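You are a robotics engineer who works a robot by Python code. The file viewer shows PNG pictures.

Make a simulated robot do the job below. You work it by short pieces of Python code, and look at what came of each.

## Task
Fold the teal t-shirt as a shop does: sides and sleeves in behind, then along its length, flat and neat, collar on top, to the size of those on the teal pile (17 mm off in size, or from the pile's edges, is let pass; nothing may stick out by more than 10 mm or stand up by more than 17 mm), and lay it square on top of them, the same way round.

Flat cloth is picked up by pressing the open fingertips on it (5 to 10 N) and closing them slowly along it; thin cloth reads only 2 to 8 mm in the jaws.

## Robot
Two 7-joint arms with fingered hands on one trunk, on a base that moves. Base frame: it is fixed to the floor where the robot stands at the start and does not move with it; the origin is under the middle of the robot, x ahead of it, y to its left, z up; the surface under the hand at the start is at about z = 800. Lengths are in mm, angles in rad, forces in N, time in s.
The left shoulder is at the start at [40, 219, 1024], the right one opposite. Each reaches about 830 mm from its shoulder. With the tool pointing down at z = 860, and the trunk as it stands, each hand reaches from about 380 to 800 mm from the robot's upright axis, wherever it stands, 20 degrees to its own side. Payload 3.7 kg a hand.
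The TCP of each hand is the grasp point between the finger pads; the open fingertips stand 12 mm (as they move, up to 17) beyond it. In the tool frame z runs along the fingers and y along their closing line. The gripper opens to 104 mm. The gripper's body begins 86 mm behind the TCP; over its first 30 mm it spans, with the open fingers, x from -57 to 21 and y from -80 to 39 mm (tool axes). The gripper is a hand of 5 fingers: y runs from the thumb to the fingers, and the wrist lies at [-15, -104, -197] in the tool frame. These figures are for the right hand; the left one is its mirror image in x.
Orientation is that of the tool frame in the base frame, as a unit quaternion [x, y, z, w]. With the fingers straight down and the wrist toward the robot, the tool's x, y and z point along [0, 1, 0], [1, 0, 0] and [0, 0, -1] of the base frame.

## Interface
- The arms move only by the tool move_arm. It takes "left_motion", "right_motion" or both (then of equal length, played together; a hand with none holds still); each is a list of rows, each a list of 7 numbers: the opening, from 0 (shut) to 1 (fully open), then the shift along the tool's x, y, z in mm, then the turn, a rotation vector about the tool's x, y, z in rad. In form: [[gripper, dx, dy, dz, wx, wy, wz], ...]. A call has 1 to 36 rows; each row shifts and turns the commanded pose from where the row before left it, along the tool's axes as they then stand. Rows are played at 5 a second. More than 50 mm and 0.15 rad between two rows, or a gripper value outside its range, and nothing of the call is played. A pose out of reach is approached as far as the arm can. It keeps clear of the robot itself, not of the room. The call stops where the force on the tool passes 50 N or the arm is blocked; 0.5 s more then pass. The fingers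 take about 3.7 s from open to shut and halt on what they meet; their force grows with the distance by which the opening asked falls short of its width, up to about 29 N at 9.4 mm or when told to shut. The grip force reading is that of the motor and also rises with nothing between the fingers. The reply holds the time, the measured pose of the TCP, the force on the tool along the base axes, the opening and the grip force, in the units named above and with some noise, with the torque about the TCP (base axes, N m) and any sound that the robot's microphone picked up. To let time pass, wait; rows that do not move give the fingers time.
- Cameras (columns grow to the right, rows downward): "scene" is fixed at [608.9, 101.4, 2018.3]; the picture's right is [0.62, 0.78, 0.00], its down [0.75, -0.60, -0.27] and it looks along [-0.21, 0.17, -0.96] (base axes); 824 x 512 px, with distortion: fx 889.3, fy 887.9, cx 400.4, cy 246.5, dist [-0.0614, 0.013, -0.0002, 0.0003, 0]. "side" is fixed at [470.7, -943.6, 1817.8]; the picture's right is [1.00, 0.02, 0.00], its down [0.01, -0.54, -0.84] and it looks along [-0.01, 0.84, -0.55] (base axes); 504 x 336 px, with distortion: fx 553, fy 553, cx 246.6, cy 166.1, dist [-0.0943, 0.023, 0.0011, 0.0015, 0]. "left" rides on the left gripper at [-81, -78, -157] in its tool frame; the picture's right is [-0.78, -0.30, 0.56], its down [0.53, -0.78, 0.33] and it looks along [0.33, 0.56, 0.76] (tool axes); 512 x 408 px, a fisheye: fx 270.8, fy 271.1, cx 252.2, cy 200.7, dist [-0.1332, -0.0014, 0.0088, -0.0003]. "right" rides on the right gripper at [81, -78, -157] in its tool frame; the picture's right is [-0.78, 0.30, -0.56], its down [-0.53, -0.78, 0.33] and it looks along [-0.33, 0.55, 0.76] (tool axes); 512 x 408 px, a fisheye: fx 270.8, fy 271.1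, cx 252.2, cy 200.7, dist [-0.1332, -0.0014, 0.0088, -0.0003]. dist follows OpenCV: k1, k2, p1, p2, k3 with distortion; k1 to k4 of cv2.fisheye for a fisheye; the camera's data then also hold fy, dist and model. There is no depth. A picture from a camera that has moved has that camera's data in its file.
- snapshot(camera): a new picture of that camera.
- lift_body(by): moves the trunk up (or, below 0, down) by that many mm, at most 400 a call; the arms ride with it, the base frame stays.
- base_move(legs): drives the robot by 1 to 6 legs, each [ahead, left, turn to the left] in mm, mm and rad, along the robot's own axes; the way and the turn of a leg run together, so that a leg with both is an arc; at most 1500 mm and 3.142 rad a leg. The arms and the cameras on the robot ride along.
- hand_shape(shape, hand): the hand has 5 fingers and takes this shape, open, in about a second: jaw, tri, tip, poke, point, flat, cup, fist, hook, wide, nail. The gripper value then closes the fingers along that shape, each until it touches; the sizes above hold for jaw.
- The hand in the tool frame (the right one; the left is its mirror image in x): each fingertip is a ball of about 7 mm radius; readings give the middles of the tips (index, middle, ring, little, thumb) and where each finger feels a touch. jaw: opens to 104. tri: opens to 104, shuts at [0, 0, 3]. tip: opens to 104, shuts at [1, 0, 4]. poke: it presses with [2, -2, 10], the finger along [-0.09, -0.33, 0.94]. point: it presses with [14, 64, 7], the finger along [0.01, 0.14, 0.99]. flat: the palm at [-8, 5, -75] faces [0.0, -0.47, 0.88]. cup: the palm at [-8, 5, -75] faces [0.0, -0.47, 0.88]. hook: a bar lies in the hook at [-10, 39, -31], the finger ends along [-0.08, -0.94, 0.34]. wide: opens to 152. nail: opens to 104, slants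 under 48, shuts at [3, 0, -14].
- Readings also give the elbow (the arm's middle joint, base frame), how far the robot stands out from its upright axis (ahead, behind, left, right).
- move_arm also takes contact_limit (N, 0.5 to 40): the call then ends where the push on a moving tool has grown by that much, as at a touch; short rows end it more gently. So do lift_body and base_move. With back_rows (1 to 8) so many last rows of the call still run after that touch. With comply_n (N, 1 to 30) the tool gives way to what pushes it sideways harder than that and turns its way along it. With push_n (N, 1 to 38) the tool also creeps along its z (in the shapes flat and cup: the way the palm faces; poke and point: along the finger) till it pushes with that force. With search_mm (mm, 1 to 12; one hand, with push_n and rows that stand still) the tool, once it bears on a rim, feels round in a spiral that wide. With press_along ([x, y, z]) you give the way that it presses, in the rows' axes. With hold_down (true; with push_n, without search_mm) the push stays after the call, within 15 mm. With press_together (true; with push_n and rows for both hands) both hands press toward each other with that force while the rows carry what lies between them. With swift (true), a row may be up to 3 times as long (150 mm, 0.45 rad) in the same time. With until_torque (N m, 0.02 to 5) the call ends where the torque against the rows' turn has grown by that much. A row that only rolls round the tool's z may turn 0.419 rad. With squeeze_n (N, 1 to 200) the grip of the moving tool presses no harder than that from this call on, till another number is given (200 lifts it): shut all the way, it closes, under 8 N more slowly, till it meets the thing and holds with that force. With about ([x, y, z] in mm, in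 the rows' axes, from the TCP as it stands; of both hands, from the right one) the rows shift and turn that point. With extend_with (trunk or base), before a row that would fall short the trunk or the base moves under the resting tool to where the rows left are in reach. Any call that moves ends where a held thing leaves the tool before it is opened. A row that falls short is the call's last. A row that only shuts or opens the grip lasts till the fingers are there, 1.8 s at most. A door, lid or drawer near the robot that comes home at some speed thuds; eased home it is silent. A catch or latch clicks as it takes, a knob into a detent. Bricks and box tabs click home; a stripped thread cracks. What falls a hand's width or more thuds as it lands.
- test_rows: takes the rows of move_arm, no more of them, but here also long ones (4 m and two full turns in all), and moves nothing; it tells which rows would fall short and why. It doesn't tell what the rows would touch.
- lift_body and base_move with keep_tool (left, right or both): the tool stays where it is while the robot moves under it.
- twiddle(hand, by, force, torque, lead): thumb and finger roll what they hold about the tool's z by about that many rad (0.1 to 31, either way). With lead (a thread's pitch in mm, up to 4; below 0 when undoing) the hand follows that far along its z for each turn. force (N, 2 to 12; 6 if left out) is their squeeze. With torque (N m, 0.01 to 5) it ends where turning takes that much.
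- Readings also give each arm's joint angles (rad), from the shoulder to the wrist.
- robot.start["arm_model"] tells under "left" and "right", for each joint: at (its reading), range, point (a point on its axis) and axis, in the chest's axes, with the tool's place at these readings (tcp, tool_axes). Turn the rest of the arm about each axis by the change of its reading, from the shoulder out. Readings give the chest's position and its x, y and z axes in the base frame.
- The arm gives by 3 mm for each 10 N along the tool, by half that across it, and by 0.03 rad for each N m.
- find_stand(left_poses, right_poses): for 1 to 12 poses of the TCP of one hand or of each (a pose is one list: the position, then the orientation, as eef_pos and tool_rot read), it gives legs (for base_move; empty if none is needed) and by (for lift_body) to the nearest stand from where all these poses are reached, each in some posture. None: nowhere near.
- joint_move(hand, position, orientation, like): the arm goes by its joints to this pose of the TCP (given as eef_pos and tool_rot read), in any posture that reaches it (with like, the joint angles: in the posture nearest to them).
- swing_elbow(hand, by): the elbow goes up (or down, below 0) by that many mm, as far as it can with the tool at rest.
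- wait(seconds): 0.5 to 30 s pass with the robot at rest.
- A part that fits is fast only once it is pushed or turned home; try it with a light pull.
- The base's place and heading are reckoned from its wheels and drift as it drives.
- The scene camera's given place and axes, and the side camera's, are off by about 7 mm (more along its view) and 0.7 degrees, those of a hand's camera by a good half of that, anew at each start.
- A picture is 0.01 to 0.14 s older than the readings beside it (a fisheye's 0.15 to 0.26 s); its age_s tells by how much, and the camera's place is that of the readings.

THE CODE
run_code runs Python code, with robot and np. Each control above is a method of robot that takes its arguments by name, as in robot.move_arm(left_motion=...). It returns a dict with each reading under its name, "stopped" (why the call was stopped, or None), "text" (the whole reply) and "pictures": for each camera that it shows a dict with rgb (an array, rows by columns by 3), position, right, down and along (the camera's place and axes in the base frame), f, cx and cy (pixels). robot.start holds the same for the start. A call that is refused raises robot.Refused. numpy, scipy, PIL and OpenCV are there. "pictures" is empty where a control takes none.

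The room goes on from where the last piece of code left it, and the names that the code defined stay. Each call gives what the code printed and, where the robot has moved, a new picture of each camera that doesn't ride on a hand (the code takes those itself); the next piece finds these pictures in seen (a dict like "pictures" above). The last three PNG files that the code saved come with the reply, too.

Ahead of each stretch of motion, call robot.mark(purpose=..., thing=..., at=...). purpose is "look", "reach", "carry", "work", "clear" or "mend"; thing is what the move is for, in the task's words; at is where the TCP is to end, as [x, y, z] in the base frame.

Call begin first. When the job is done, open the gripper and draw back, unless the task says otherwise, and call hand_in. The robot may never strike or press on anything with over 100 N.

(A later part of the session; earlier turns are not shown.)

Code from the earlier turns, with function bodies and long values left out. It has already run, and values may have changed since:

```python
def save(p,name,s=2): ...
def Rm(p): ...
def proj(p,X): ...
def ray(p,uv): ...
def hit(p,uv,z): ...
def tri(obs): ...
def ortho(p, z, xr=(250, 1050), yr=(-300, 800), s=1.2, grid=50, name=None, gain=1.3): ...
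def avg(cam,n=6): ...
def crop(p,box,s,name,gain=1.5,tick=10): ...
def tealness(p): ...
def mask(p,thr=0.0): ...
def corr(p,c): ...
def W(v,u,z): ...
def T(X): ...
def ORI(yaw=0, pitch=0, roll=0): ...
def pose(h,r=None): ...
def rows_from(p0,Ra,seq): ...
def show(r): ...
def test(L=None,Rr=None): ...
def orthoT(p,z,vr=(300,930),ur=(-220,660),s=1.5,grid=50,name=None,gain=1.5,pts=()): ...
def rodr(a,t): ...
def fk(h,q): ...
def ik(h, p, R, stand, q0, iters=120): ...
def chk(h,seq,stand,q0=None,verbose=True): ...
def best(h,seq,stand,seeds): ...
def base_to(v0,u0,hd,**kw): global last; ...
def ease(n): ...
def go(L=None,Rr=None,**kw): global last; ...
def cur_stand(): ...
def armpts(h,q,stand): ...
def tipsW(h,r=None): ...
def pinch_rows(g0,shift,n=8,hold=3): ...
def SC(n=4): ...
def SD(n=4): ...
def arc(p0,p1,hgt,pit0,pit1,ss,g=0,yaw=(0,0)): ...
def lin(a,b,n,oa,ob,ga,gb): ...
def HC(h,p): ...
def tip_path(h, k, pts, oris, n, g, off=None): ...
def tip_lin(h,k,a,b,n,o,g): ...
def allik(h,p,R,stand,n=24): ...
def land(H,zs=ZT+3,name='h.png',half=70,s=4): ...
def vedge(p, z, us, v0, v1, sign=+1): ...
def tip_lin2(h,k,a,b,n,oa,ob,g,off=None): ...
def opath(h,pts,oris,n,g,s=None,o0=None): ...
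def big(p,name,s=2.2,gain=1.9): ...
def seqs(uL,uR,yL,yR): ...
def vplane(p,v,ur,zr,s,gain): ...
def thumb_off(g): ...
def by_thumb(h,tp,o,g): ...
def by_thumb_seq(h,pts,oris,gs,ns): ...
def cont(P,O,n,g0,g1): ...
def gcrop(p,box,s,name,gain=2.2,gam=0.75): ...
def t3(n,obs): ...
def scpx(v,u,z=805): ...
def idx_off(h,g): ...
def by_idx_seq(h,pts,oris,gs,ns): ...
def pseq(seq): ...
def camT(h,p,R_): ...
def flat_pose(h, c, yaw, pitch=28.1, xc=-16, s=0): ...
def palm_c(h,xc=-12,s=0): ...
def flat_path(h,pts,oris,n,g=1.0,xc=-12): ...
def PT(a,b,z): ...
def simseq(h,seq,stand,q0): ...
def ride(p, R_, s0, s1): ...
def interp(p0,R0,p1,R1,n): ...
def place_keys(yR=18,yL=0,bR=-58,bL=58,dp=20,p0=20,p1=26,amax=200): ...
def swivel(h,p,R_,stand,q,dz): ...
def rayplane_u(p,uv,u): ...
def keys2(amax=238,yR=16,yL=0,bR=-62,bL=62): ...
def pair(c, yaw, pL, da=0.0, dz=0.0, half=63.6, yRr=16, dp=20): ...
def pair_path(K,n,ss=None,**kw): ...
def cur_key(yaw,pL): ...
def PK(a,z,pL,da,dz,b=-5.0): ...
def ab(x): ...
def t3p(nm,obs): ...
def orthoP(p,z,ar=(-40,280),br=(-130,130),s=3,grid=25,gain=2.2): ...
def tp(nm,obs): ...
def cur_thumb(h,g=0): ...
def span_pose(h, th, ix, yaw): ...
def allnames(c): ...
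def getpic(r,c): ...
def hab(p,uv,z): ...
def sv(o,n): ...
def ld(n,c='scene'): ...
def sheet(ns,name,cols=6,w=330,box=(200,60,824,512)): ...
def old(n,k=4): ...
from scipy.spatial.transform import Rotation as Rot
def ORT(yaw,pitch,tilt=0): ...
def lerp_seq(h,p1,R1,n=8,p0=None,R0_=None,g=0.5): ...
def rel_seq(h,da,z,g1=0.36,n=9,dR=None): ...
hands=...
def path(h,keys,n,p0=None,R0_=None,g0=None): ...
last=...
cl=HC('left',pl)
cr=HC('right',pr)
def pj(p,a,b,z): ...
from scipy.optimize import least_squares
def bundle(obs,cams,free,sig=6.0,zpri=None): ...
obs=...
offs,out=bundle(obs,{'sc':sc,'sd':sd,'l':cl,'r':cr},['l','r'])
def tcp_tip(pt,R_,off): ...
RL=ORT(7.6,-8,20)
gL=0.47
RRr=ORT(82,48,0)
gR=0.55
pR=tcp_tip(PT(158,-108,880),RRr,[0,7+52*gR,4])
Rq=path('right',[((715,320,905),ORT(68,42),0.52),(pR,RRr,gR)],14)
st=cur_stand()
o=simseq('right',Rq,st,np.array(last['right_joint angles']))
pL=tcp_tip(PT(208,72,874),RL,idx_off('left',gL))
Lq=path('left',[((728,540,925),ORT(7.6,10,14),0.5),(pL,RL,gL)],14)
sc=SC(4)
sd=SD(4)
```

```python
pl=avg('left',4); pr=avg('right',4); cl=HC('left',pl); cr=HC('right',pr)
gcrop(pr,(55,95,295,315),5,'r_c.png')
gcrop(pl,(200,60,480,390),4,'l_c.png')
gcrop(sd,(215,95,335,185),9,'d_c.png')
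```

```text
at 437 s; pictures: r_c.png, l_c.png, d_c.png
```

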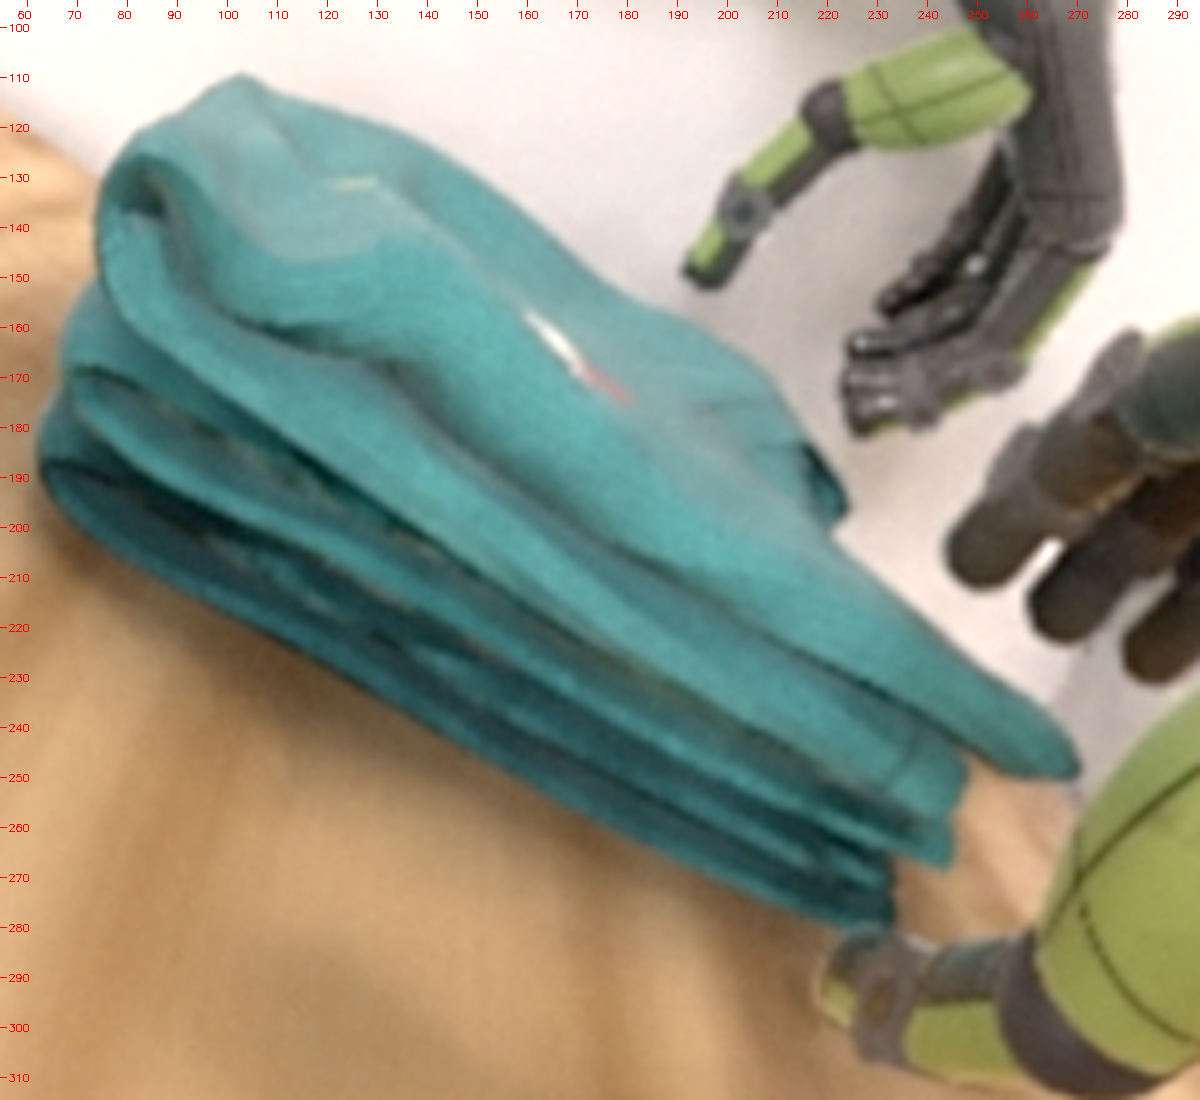

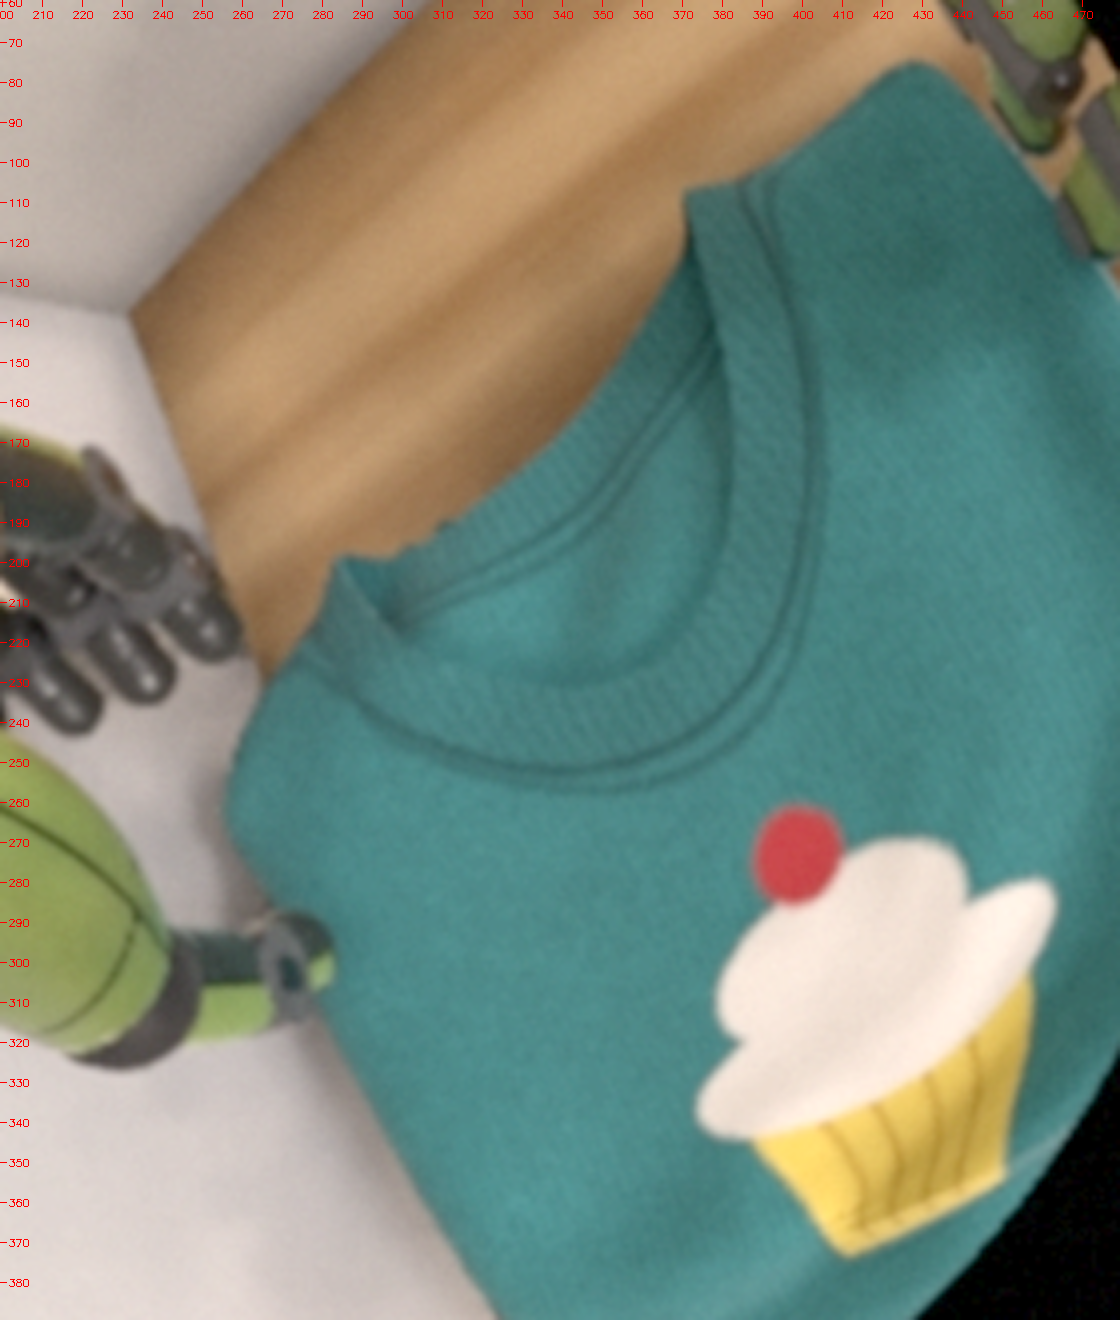

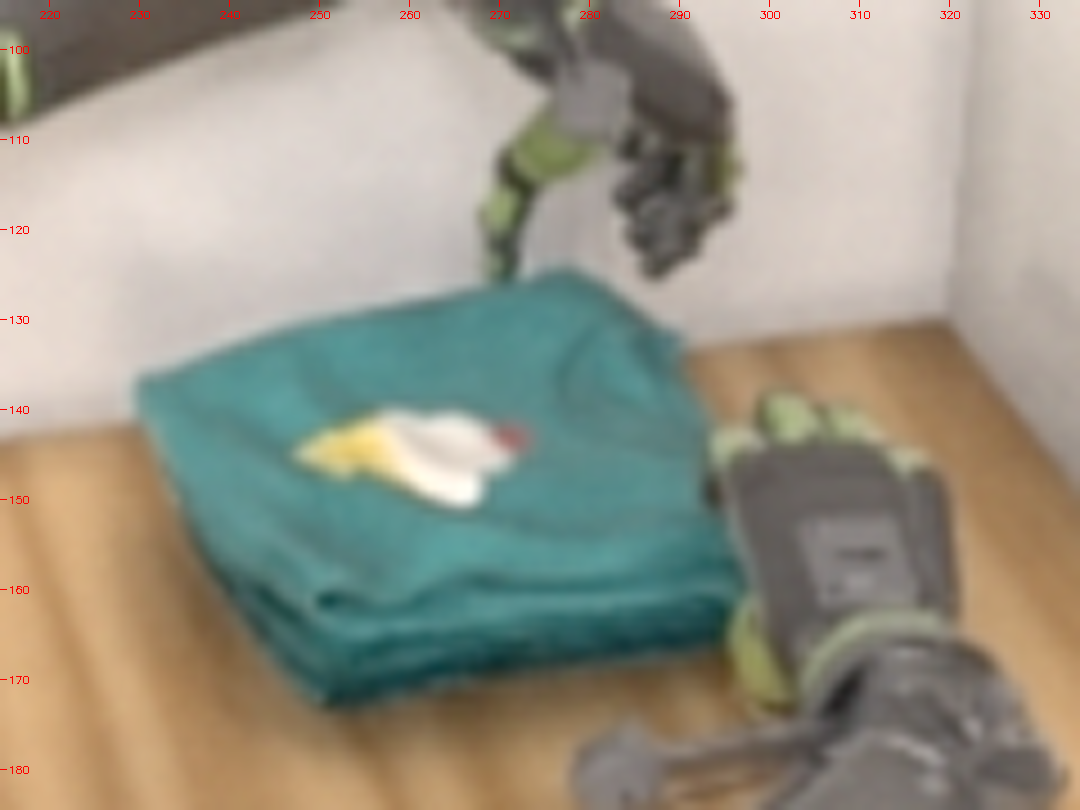

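```python
def fit_off(c,pairs,rot=False):
    def f(x):
        cc=dict(c); cc['position']=np.array(c['position'],float)+x[:3]
        return np.concatenate([np.array(proj(cc,W(*PT(*X)))).reshape(-1)-np.array(uv) for X,uv in pairs]+[x/8])
    s=least_squares(f,np.zeros(3)); o=W(*PT(0,0,800))
    print('off abz',ab(T(o+s.x))-np.array([0,0,800]),'res',np.round(s.fun[:-3],1))
    cc=dict(c); cc['position']=np.array(c['position'],float)+s.x
    return cc
cl2=fit_off(cl,[(out['cherry'],(399,273)),(out['neckL'],(285,198.5)),(out['neckR'],(370.5,107)),(out['shR'],(428,75)),(out['cupBL'],(411,373))])
cr2=fit_off(cr,[(out['cherry'],(176,172)),(out['neckL'],(223.5,197)),(out['shR'],(270,248)),(out['hemR'],(247,254)),(out['pileNR'],(69,170))])
print('left thumb told',ab(cur_thumb('left')), 'proj in right',pj(cr2,*ab(cur_thumb('left'))),'side',pj(sd,*ab(cur_thumb('left'))))
pLt,RLt=pose('left')[:2]; ix=ab(T(pLt+RLt.apply(last['left_fingertips'][0]))); print(ix,pj(cr2,*ix),pj(sd,*ix),pj(sc,*ix),pj(cl,*ix))
pRt,RRt=pose('right')[:2]
for i in range(5):
    ix=ab(T(pRt+RRt.apply(last['right_fingertips'][i]))); print('R',i,ix,pj(sc,*ix),pj(cl2,*ix),pj(cr,*ix))
tp('shL',[(cl2,(256,262)),(sd,(277.5,124.5)),(cr2,(205,165))])
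for uv in [(256,262),(258,250),(266,230),(277,216),(290,330),(310,370)]:
    print(uv,[hab(cl2,uv,z) for z in (852,860)])
```

```text
off abz [-1.5 -0.1 -1.6] res [ 1.4  0.3 -1.   2.3 -0.6  1.  -0.5 -1.6  0.5 -1.7]
off abz [-11.1   1.    3.9] res [ 0.6 -0.3  0.6 -1.3 -0.2  1.6 -2.6  3.9  2.3 -3.6]
left thumb told [170.4  77.  883.3] proj in right [211.1 158.1] side [277.2 122.7]
[209.8  71.8 874.9] [229.1 177.4] [287.8 123.4] [775.6 157.9] [251.4 216.8]
R 0 [ 152.3 -106.9  879.3] [689.8 248.9] [469.7  93.4] [252.5 204.8]
R 1 [ 169.5 -110.1  880.4] [701.  256.4] [450.5  69.1] [269.5 214.5]
R 2 [ 184.7 -117.4  882.7] [710.  265.8] [435.4  45.6] [287.1 223.7]
R 3 [ 196.6 -129.1  892. ] [717.3 275.8] [423.7  18.5] [309.7 226.8]
R 4 [ 145.4 -154.4  827.7] [660.4 286. ] [498.1  95.4] [230.2 290.8]
shL abz [178.1  92.5 868.2] [[1.5, 1.3], [-0.3, -0.4], [1.1, 1.1]]
(256, 262) [array([187.1, 109.8, 852. ]), array([183.5, 101.7, 860. ])]
(258, 250) [array([194.4, 101.2, 852. ]), array([190.4,  93.5, 860. ])]
(266, 230) [array([202.8,  82.8, 852. ]), array([198.4,  76. , 860. ])]
(277, 216) [array([204.7,  65.8, 852. ]), array([200.2,  59.8, 860. ])]
(290, 330) [array([118. , 109.1, 852. ]), array([117.9, 101. , 860. ])]
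(310, 370) [array([ 74.4, 109.9, 852. ]), array([ 76.5, 101.8, 860. ])]
at 437 s; pictures: none, as the robot has not moved
```

```python
def tips(h):
    p,R_=pose(h)[:2]; return np.array([ab(T(p+R_.apply(t))) for t in last[h+'_fingertips']])
for b in (-86,-90):
    d=[hab(cr2,(245,262),z) for z in (820,826,832)]
print(d)
OL=np.array([1.5,0,1.6]); OR=np.array([11,-4,-3.])   # told = true + O
RL=ORT(7.6,-10,20)
th=np.array([146,84,857])+OL
k1=tcp_tip(PT(th[0],th[1]-2,th[2]+12),RL,thumb_off(0.47)); k2=tcp_tip(PT(*th),RL,thumb_off(0.47)); k3=tcp_tip(PT(th[0],th[1],th[2]-2),RL,thumb_off(0.32))
Lq=path('left',[(k1,RL,0.47),(k2,RL,0.47),(k3,RL,0.32)],10)
RRr=ORT(82,50,0); fg=np.array([157,-75,866])+OR
kR=tcp_tip(PT(*fg),RRr,[0,7+52*0.5,4])
Rq=path('right',[(tcp_tip(PT(fg[0]-2,fg[1]-12,fg[2]+7),RRr,[0,7+52*0.52,4]),RRr,0.52),(kR,RRr,0.5)],10)
for l in Lq: print(ab(T(l[0]+l[1].apply(idx_off('left',l[2])))),ab(T(l[0]+l[1].apply(thumb_off(l[2])))),round(l[2],2))
print('R thumb true',ab(T(Rq[-1][0]+RRr.apply(thumb_off(0.5))))-OR)
test(Lq,Rq)
```

```text
[array([209.3, -66.4, 820. ]), array([195.8, -80.9, 826. ]), array([182.3, -95.3, 832. ])]
[209.9  72.6 871.9] [145.8  78.  884.4] 0.48
[210.   73.7 868.5] [146.3  79.  881.4] 0.48
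[210.   74.8 864.5] [146.8  80.1 877.9] 0.48
[209.9  76.  860. ] [147.2  81.2 873.9] 0.47
[209.9  77.  855.3] [147.5  82.2 869.6] 0.47
[210.   77.9 849.7] [147.7  83.1 864. ] 0.47
[210.   78.6 845.2] [147.7  83.8 859.5] 0.47
[207.4  78.9 844.4] [148.5  84.1 858.1] 0.44
[200.7  78.9 844.6] [148.5  84.1 857.2] 0.37
[194.5  78.8 845. ] [147.5  84.  856.6] 0.32
R thumb true [ 145.1 -117.6  815.6]
right hand would fall short: row 9 (row 9: the arm is stretched; short by 5.0 mm and 0.0 rad; the last pose is in reach with the trunk moved by -50.0 mm; with extend_with the robot looks for a place from which the rows are in reach)
left fingertips at the last pose, as now bent (base frame): [[574.0, 785.0, 843.0], [568.0, 800.0, 849.0], [565.0, 813.0, 858.0], [565.0, 824.0, 874.0], [514.0, 764.0, 857.0]]
right fingertips at the last pose, as now bent (base frame): [[601.0, 626.0, 866.0], [618.0, 629.0, 866.0], [635.0, 629.0, 869.0], [650.0, 623.0, 878.0], [613.0, 581.0, 812.0]]
at 437 s; pictures: scene, side
```

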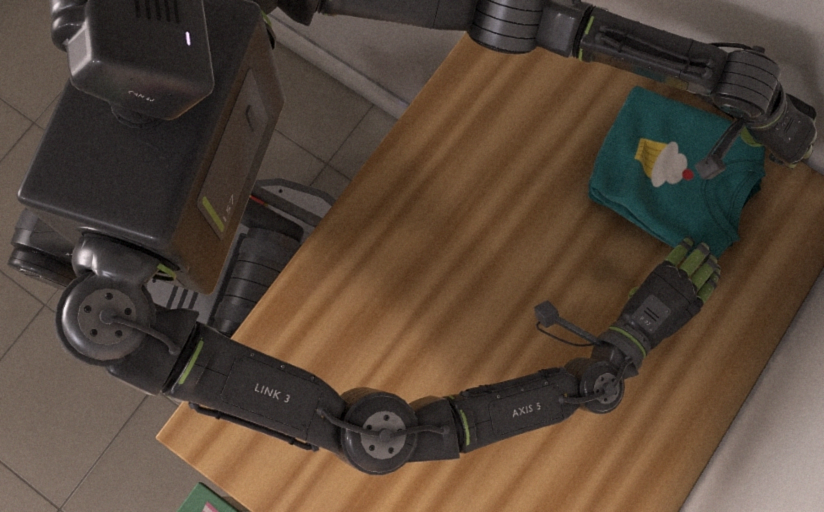

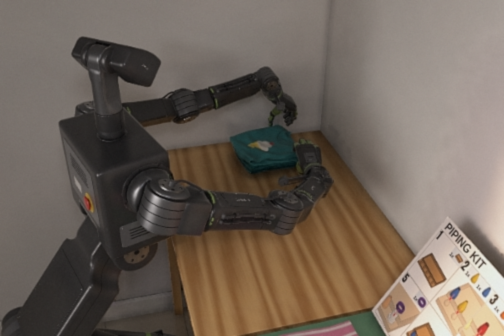

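```python
qr=np.array(last['right_joint angles']); st=cur_stand()
for yw,pit,tl in [(82,50,0),(74,50,-10),(70,50,-10),(66,50,0),(66,50,-10),(74,50,-18)]:
    R_=ORT(yw,pit,tl); fg=np.array([157,-75,866])+OR
    ks=[(tcp_tip(PT(*fg),R_,[0,33,4]),R_,0.5),(tcp_tip(PT(*fg),R_,[0,12,4]),R_,0.1),(tcp_tip(PT(fg[0],fg[1]+32,fg[2]+3),R_,[0,12,4]),R_,0.0)]
    o=simseq('right',path('right',ks,14),st,qr)
    print(yw,pit,tl,round(max(x[1] for x in o),1),np.round(o[-1][0],2),np.round(o[-1][4]))
```

```text
82 50 0 44.4 [ 1.33 -0.22 -2.45  0.32  1.22  0.73  0.91] [719. 230. 920.]
74 50 -10 0.2 [ 1.03 -0.12 -1.15  0.62  0.02  0.21  0.73] [672. 247. 906.]
70 50 -10 0.2 [ 0.96 -0.13 -1.02  0.7  -0.04  0.1   0.65] [657. 254. 906.]
66 50 0 0.3 [ 1.04 -0.11 -1.18  0.61  0.06  0.22  0.83] [675. 246. 906.]
66 50 -10 0.3 [ 0.88 -0.17 -0.87  0.75 -0.14  0.02  0.58] [643. 261. 906.]
74 50 -18 0.3 [ 0.9  -0.16 -0.89  0.73 -0.14  0.07  0.51] [647. 259. 903.]
at 437 s; pictures: none, as the robot has not moved
```

```python
RRr=ORT(74,50,-10); fg=np.array([157,-75,866])+OR
kR=tcp_tip(PT(*fg),RRr,[0,7+52*0.5,4])
Rq=path('right',[(tcp_tip(PT(fg[0]-2,fg[1]-14,fg[2]+8),RRr,[0,7+52*0.52,4]),RRr,0.52),(kR,RRr,0.5)],10)
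print('R thumb true',ab(T(Rq[-1][0]+RRr.apply(thumb_off(0.5))))-OR)
r=go(Lq,Rq,contact_limit=7)
print(tips('left')-OL); print(tips('right')-OR)
pl=avg('left',2); pr=avg('right',2)
hands('hands_e.png')
```

```text
R thumb true [ 139.1 -115.4  815.6]
left vuz [742.6 592.  854.9] F [0.7, 1.6, 2.8] open 26.2 grip 2.0 elbow [ 394.  450. 1058.] q [1.299, 0.239, -0.756, 0.475, 0.52, -1.129, -0.18]
right vuz [751.2 405.9 841.2] F [0.3, 0.6, 0.0] open 52.6 grip 0.1 elbow [507. -38. 947.] q [0.942, 0.052, -1.133, 0.852, -0.021, 0.169, 0.749]
t 440.1 stopped None base [129.1, 115.9, 0.596] chest [127.1, 120.7, 1126.6]
[[191.7  80.7 844.1]
 [191.9  95.7 849.4]
 [191.3 109.4 859.8]
 [195.9 119.7 875.7]
 [156.7  84.7 854.2]]
[[ 151.6  -71.3  867.3]
 [ 165.7  -81.7  868.8]
 [ 178.1  -92.4  873.9]
 [ 186.  -106.   884.1]
 [ 138.8 -115.6  817.1]]
at 440 s; pictures: scene, side, hands_e.png
```

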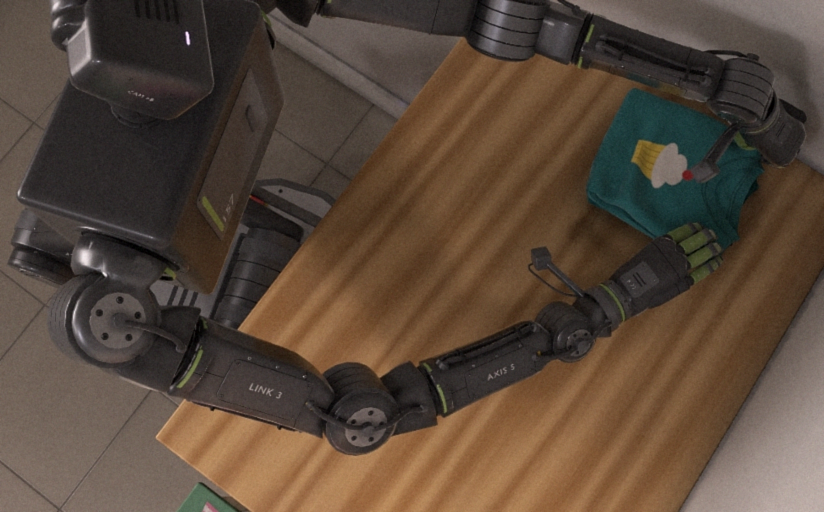

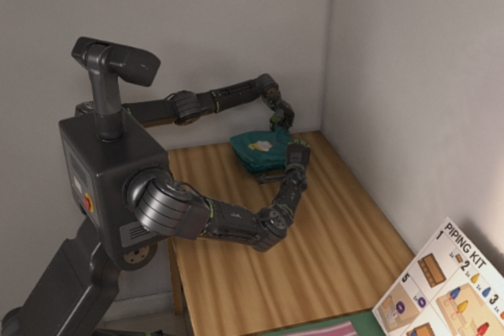

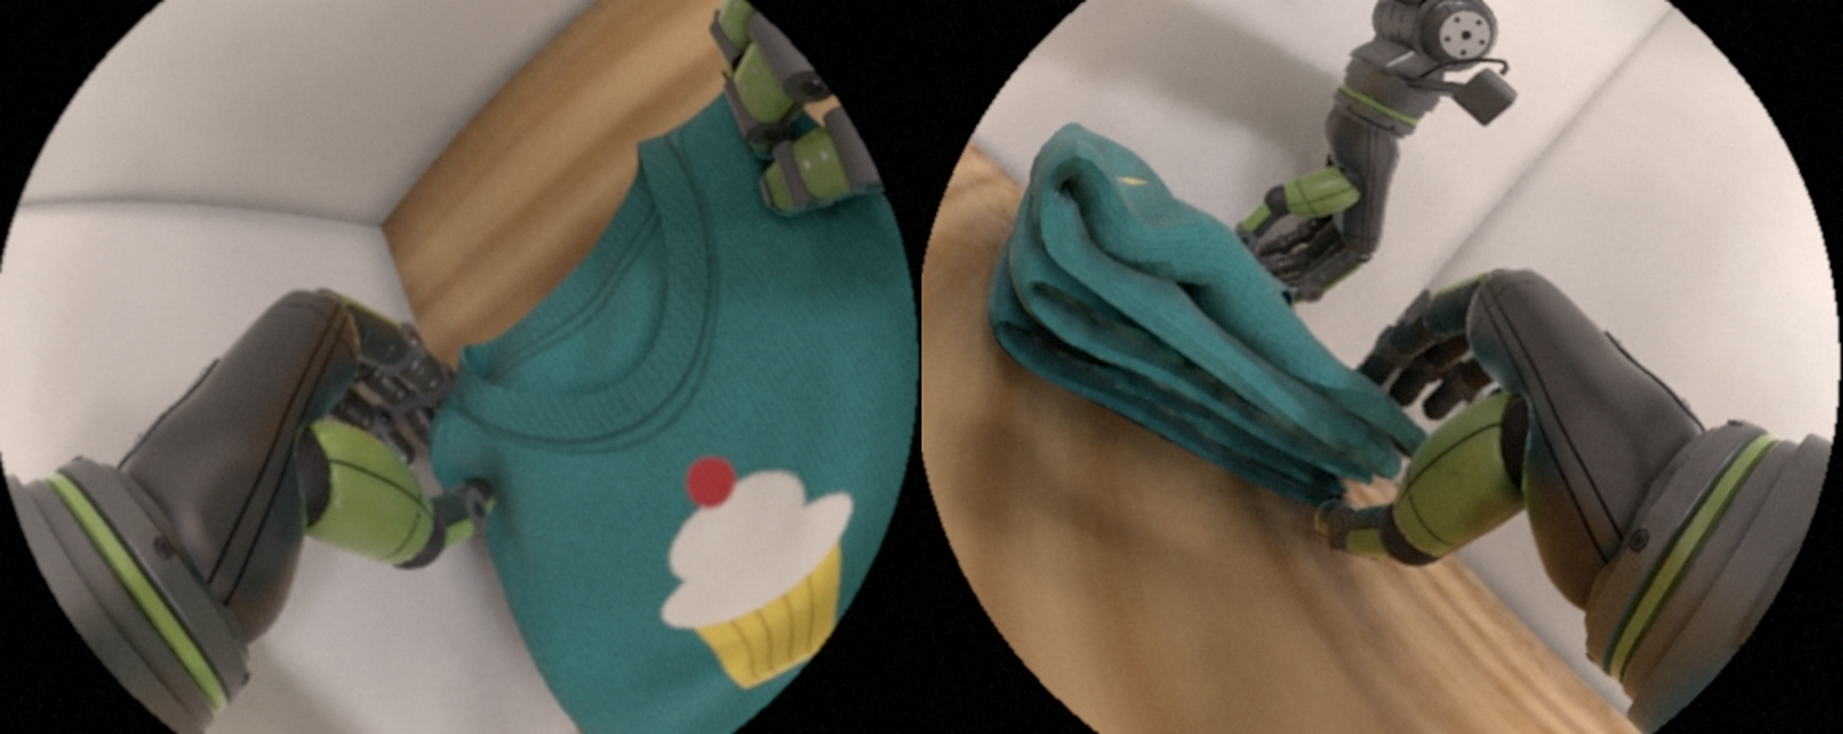

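```python
print(last['text'])
pl=avg('left',4); pr=avg('right',4)
gcrop(pl,(170,150,350,340),6,'l_c.png')
gcrop(pr,(140,100,300,310),5,'r_c.png')
sd=SD(6); gcrop(sd,(245,100,315,160),14,'d_c.png')
```

```text
t: 440.1
left_eef_pos: [545.5, 777.4, 854.9]
left_tool_rot: [0.547, 0.814, 0.023, -0.194]
left_wrist_force: [0.7, 1.6, 2.8]
left_ft_torque: [-0.02, 0.03, 0.05]
left_opening: 26.2
left_grip_force: 2.0
left_shape: jaw
left_fingertips: [[-4.9, 21.3, 4.1], [11.0, 20.6, 4.4], [27.4, 18.2, -0.4], [42.7, 19.9, -12.2], [0.2, -14.9, 1.9]]
left_touch: [[-9.1, 22.6, 11.6], -, -, -, -]
left_joint angles: [1.299, 0.239, -0.756, 0.475, 0.52, -1.129, -0.18]
left_elbow: [251.0, 542.9, 1057.9]
right_eef_pos: [606.2, 601.3, 841.2]
right_tool_rot: [0.033, 0.903, 0.421, 0.078]
right_wrist_force: [0.3, 0.6, 0.0]
right_ft_torque: [0.04, 0.03, 0.05]
right_opening: 52.6
right_grip_force: 0.1
right_shape: jaw
right_fingertips: [[6.3, 34.7, 4.3], [-11.2, 33.3, 3.4], [-27.8, 34.1, -0.7], [-42.7, 35.9, -12.0], [0.0, -33.2, 2.7]]
right_joint angles: [0.942, 0.052, -1.133, 0.852, -0.021, 0.169, 0.749]
right_elbow: [497.0, 107.0, 947.0]
left joints allow a turn about the tool's z of: [0.175, -0.873]
right joints allow a turn about the tool's z of: [0.524, -0.698]
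trunk travel left (down, up): [-364.0, 107.0]
robot x, y, heading: [129.1, 115.9, 0.596]
stands out: [780.0, 360.0, 350.0, 290.0]
chest position: [127.1, 120.7, 1126.6]
chest axes: [[0.8272, 0.5618, -0.0034], [-0.5618, 0.8272, -0.0009], [0.0023, 0.0027, 1.0]]
at 440 s; pictures: l_c.png, r_c.png, d_c.png
```

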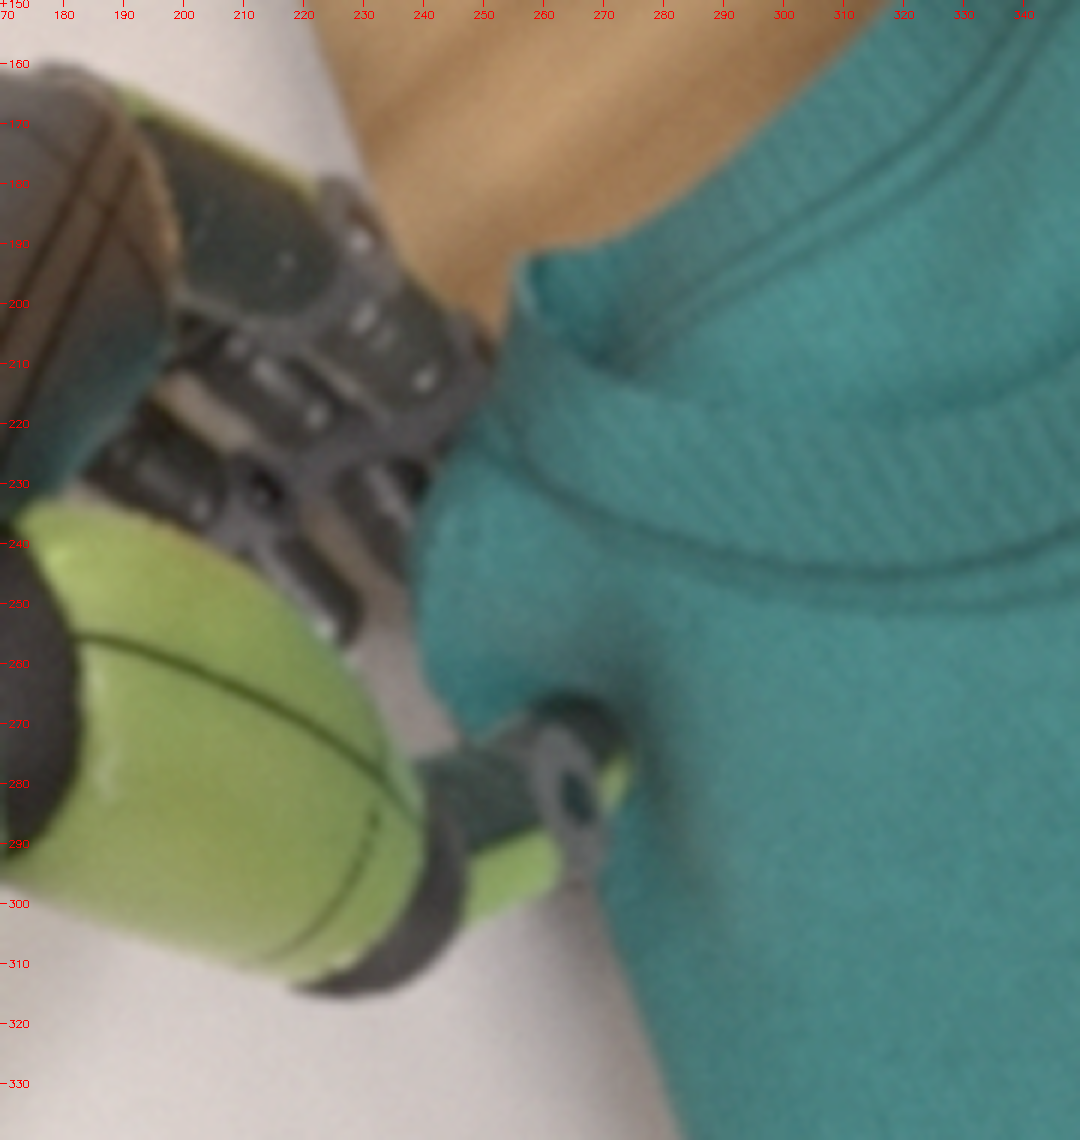

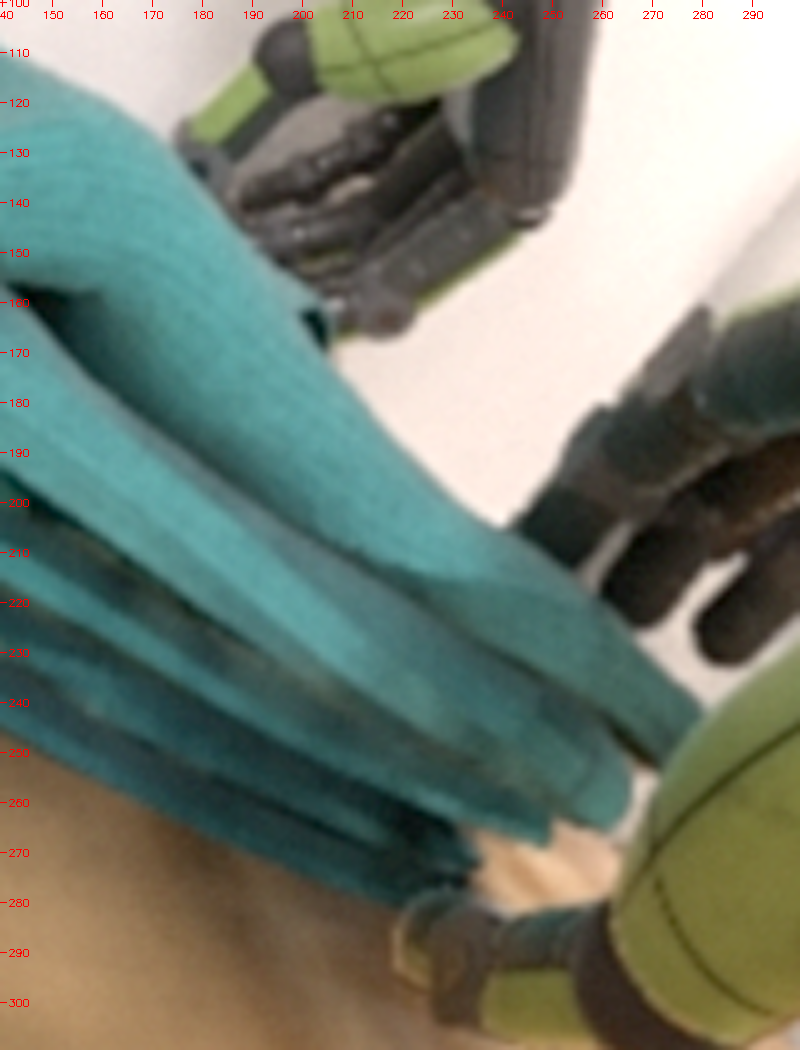

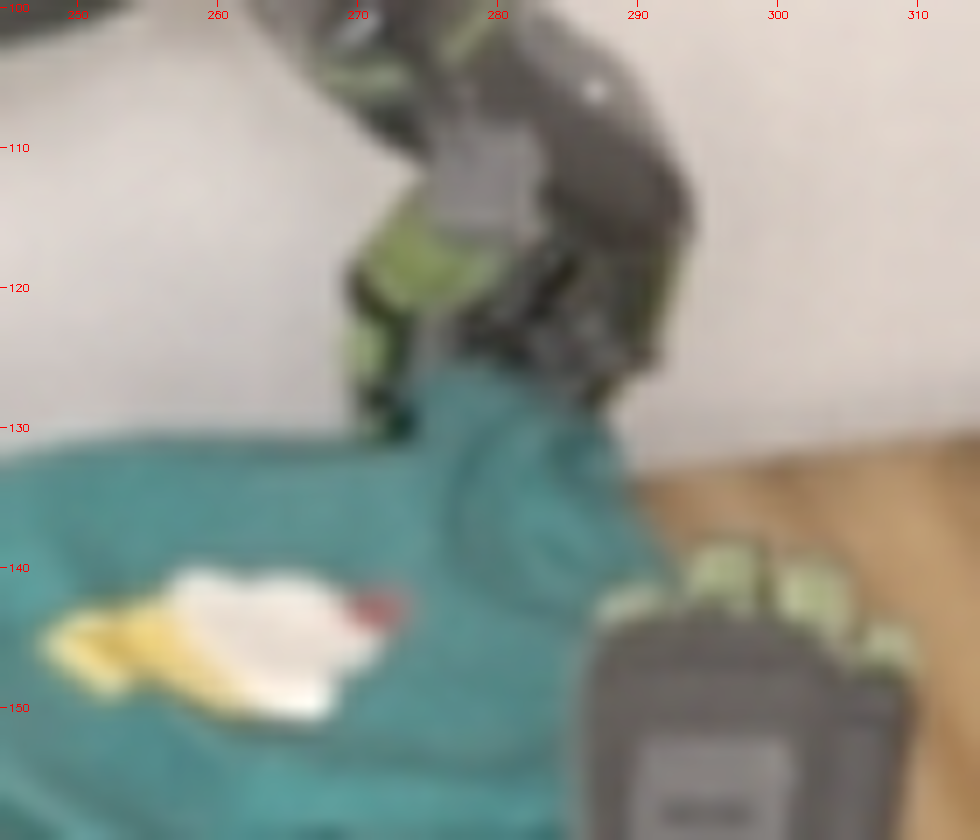

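```python
p0,R0l=pose('left')[:2]; RL=ORT(7.6,-8,20)
ix0=tips('left')[0]
Lq=[]; 
from scipy.spatial.transform import Slerp
sl=Slerp([0,1],Rot.concatenate([R0l,RL]))
# index path on the pile (told), finger y offset and grip per row
ia=[188,183,178,175,172,169,167,165.5,165,165,165,165]; iy=[21,21,21,19,17,15,13,11.5,11,11,11,11]; gg=[.30,.30,.30,.25,.2,.15,.1,.05,0,0,0,0]
for i in range(12):
    R_=sl(min(1,(i+1)/4)); z=ix0[2]-0.7+(0 if i<6 else min(1.5,0.5*(i-5)))
    Lq.append((W(*PT(ia[i]+1.5,ix0[1]-0.5,z))-R_.apply([-5,iy[i],4]),R_,gg[i]))
print([ab(T(l[0]+l[1].apply([0,-9,2]))) for l in Lq[-1:]])
p0,R0r=pose('right')[:2]; f0=p0+R0r.apply([0,34,4])
gr=[.44,.38,.32,.26,.2,.14,.09,.04,0,0,0,0]; Rq=[]
for i,g in enumerate(gr):
    ge=max(g,0.09); Rq.append((f0+np.array([0,0,-1.5*min(1,(i+1)/4)])-R0r.apply([0,7.5+52*ge,4]),R0r,g))
print([ab(T(l[0]+l[1].apply(thumb_off(max(l[2],0.09)))))-OR for l in Rq[::2]])
robot.mark(purpose='mend',thing='teal t-shirt',at=[float(x) for x in Lq[-1][0]])
r=go(Lq,Rq,squeeze_n=24)
print(tips('left')-OL); print(tips('right')-OR)
print([l for l in last['text'].split('\n') if 'touch' in l or 'fingertips' in l])
pl=avg('left',3); pr=avg('right',3)
hands('hands_e.png')
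sd=SD(6); gcrop(sd,(225,100,315,180),11,'d_c.png')
```

```text
[array([147.2,  84.2, 852.8])]
[array([ 140.3, -112.3,  821.4]), array([ 143.5, -104.9,  830.2]), array([146.7, -97.5, 839.4]), array([149.6, -90.8, 848.1]), array([149.6, -90.8, 848.1]), array([149.6, -90.8, 848.1])]
left vuz [724.4 591.  855.2] F [-0.8, 1.7, 3.5] open 9.7 grip 24.0 elbow [ 364.  480. 1025.] q [1.178, 0.36, -0.742, 0.791, 0.506, -1.222, -0.077]
right vuz [756.5 417.4 855.1] F [1.2, -1.1, -0.7] open 11.0 grip 4.8 elbow [512. -25. 959.] q [0.99, 0.023, -1.157, 0.805, -0.01, 0.168, 0.775]
t 443.4 stopped stopped in row 9 (right hand): the held thing left the tool; the commanded pose is now the measured one base [129.1, 115.9, 0.596] chest [126.9, 120.5, 1126.6]
[[168.3  81.3 845.7]
 [164.3  97.  853.1]
 [163.3 111.  861.1]
 [166.4 122.2 878. ]
 [156.1  84.7 855. ]]
[[ 152.2  -76.6  861.1]
 [ 166.2  -84.8  863.9]
 [ 176.8  -98.7  864. ]
 [ 186.1 -113.7  875.2]
 [ 150.7  -97.   841.8]]
['left_fingertips: [[-5.8, 15.7, 4.1], [11.3, 10.8, 3.1], [27.1, 8.8, 0.6], [43.5, 9.7, -11.6], [0.1, 2.4, -1.8]]', 'left_touch: [[-9.2, 16.9, 12.6], -, -, -, -]', 'right_fingertips: [[5.7, 8.3, 4.3], [-10.8, 9.2, 3.9], [-27.0, 3.8, 0.1], [-43.9, 5.9, -12.0], [-1.4, -18.9, 3.1]]', 'right_touch: [-, -, -, -, [2.3, -16.8, 6.3]]']
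at 445 s; pictures: scene, side, hands_e.png, d_c.png
```

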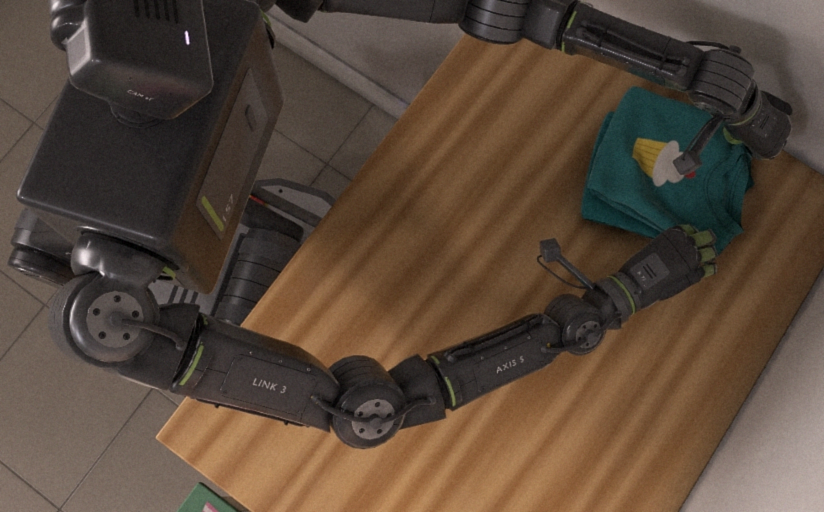

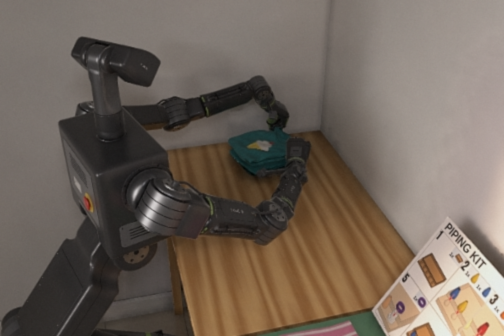

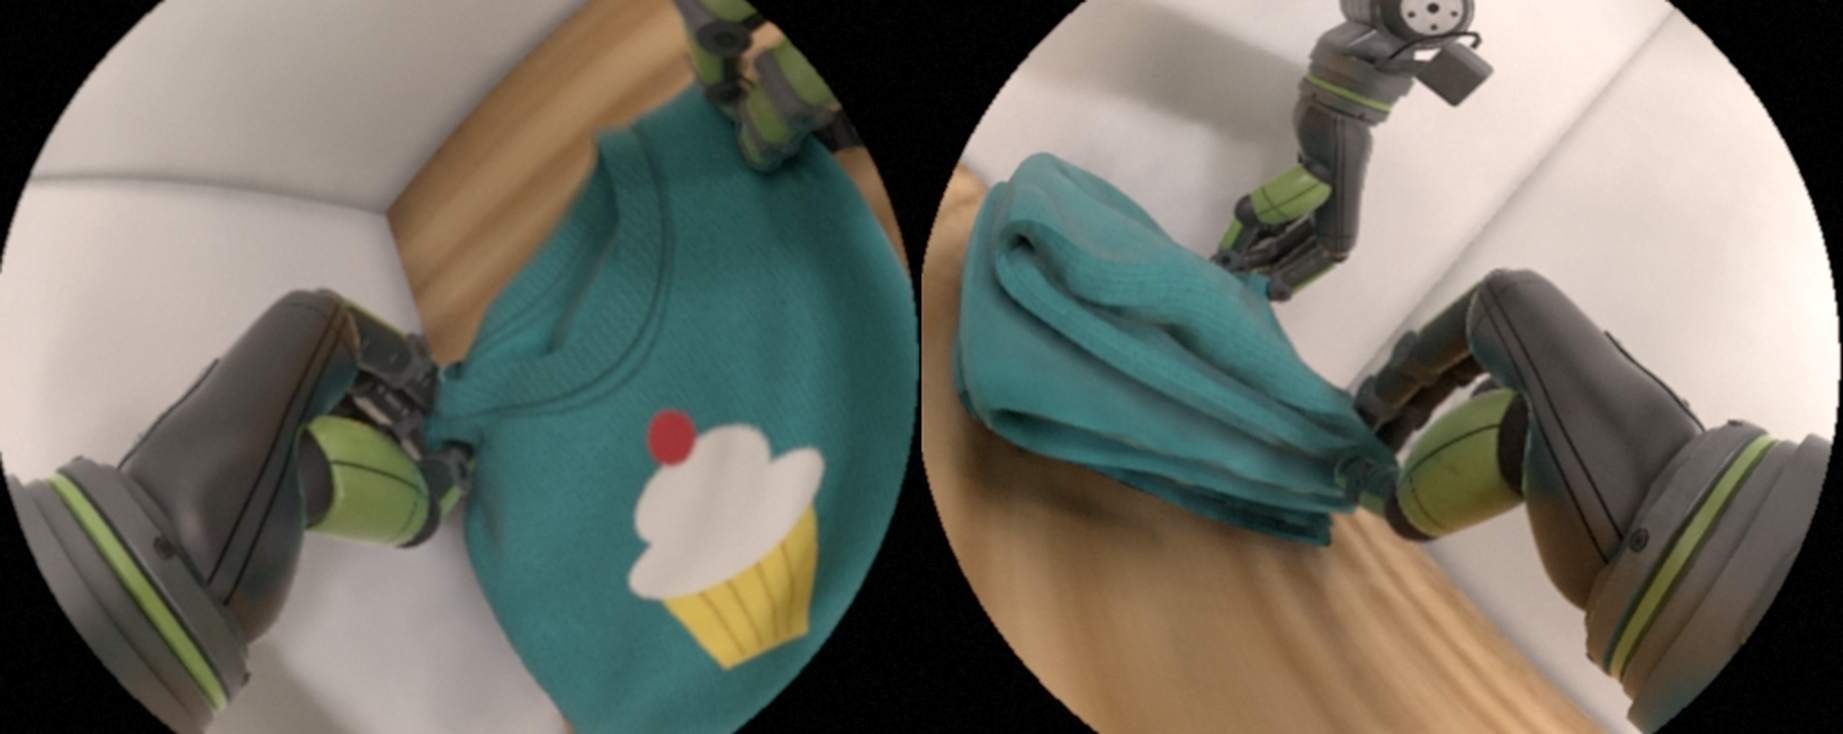

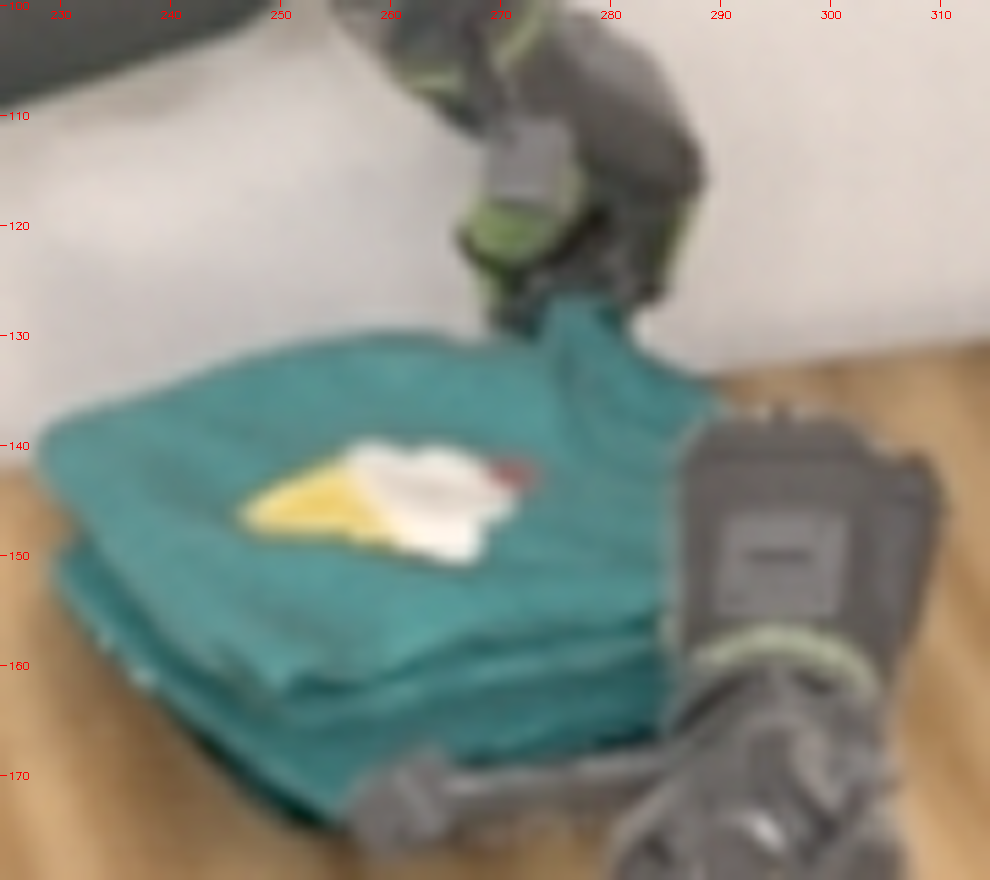

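```python
sc=SC(6)
sv(orthoP(sc,836,ar=(-70,260),br=(-160,140)),'or7.png')
gcrop(sc,(560,70,800,280),5,'s_c.png')
pl=avg('left',4); pr=avg('right',4)
gcrop(pr,(10,70,300,320),4,'r_c.png')
print(last['text'][:900])
```

```text
t: 443.4
left_eef_pos: [528.3, 771.3, 855.2]
left_tool_rot: [0.543, 0.819, 0.039, -0.183]
left_wrist_force: [-0.8, 1.7, 3.5]
left_ft_torque: [-0.06, -0.01, 0.0]
left_opening: 9.7
left_grip_force: 24.0
left_shape: jaw
left_fingertips: [[-5.8, 15.7, 4.1], [11.3, 10.8, 3.1], [27.1, 8.8, 0.6], [43.5, 9.7, -11.6], [0.1, 2.4, -1.8]]
left_touch: [[-9.2, 16.9, 12.6], -, -, -, -]
left_joint angles: [1.178, 0.36, -0.742, 0.791, 0.506, -1.222, -0.077]
left_elbow: [213.9, 563.0, 1025.0]
right_eef_pos: [608.1, 613.8, 855.1]
right_tool_rot: [0.034, 0.903, 0.421, 0.079]
right_wrist_force: [1.2, -1.1, -0.7]
right_ft_torque: [0.03, 0.02, 0.05]
right_opening: 11.0
right_grip_force: 4.8
right_shape: jaw
right_fingertips: [[5.7, 8.3, 4.3], [-10.8, 9.2, 3.9], [-27.0, 3.8, 0.1], [-43.9, 5.9, -12.0], [-1.4, -18.9, 3.1]]
right_touch: [-, -, -, -, [2.3, -16.8, 6.3]]
right_joint angles: [0.99, 0.023, -1.157, 0.80
at 445 s; pictures: or7.png, s_c.png, r_c.png
```

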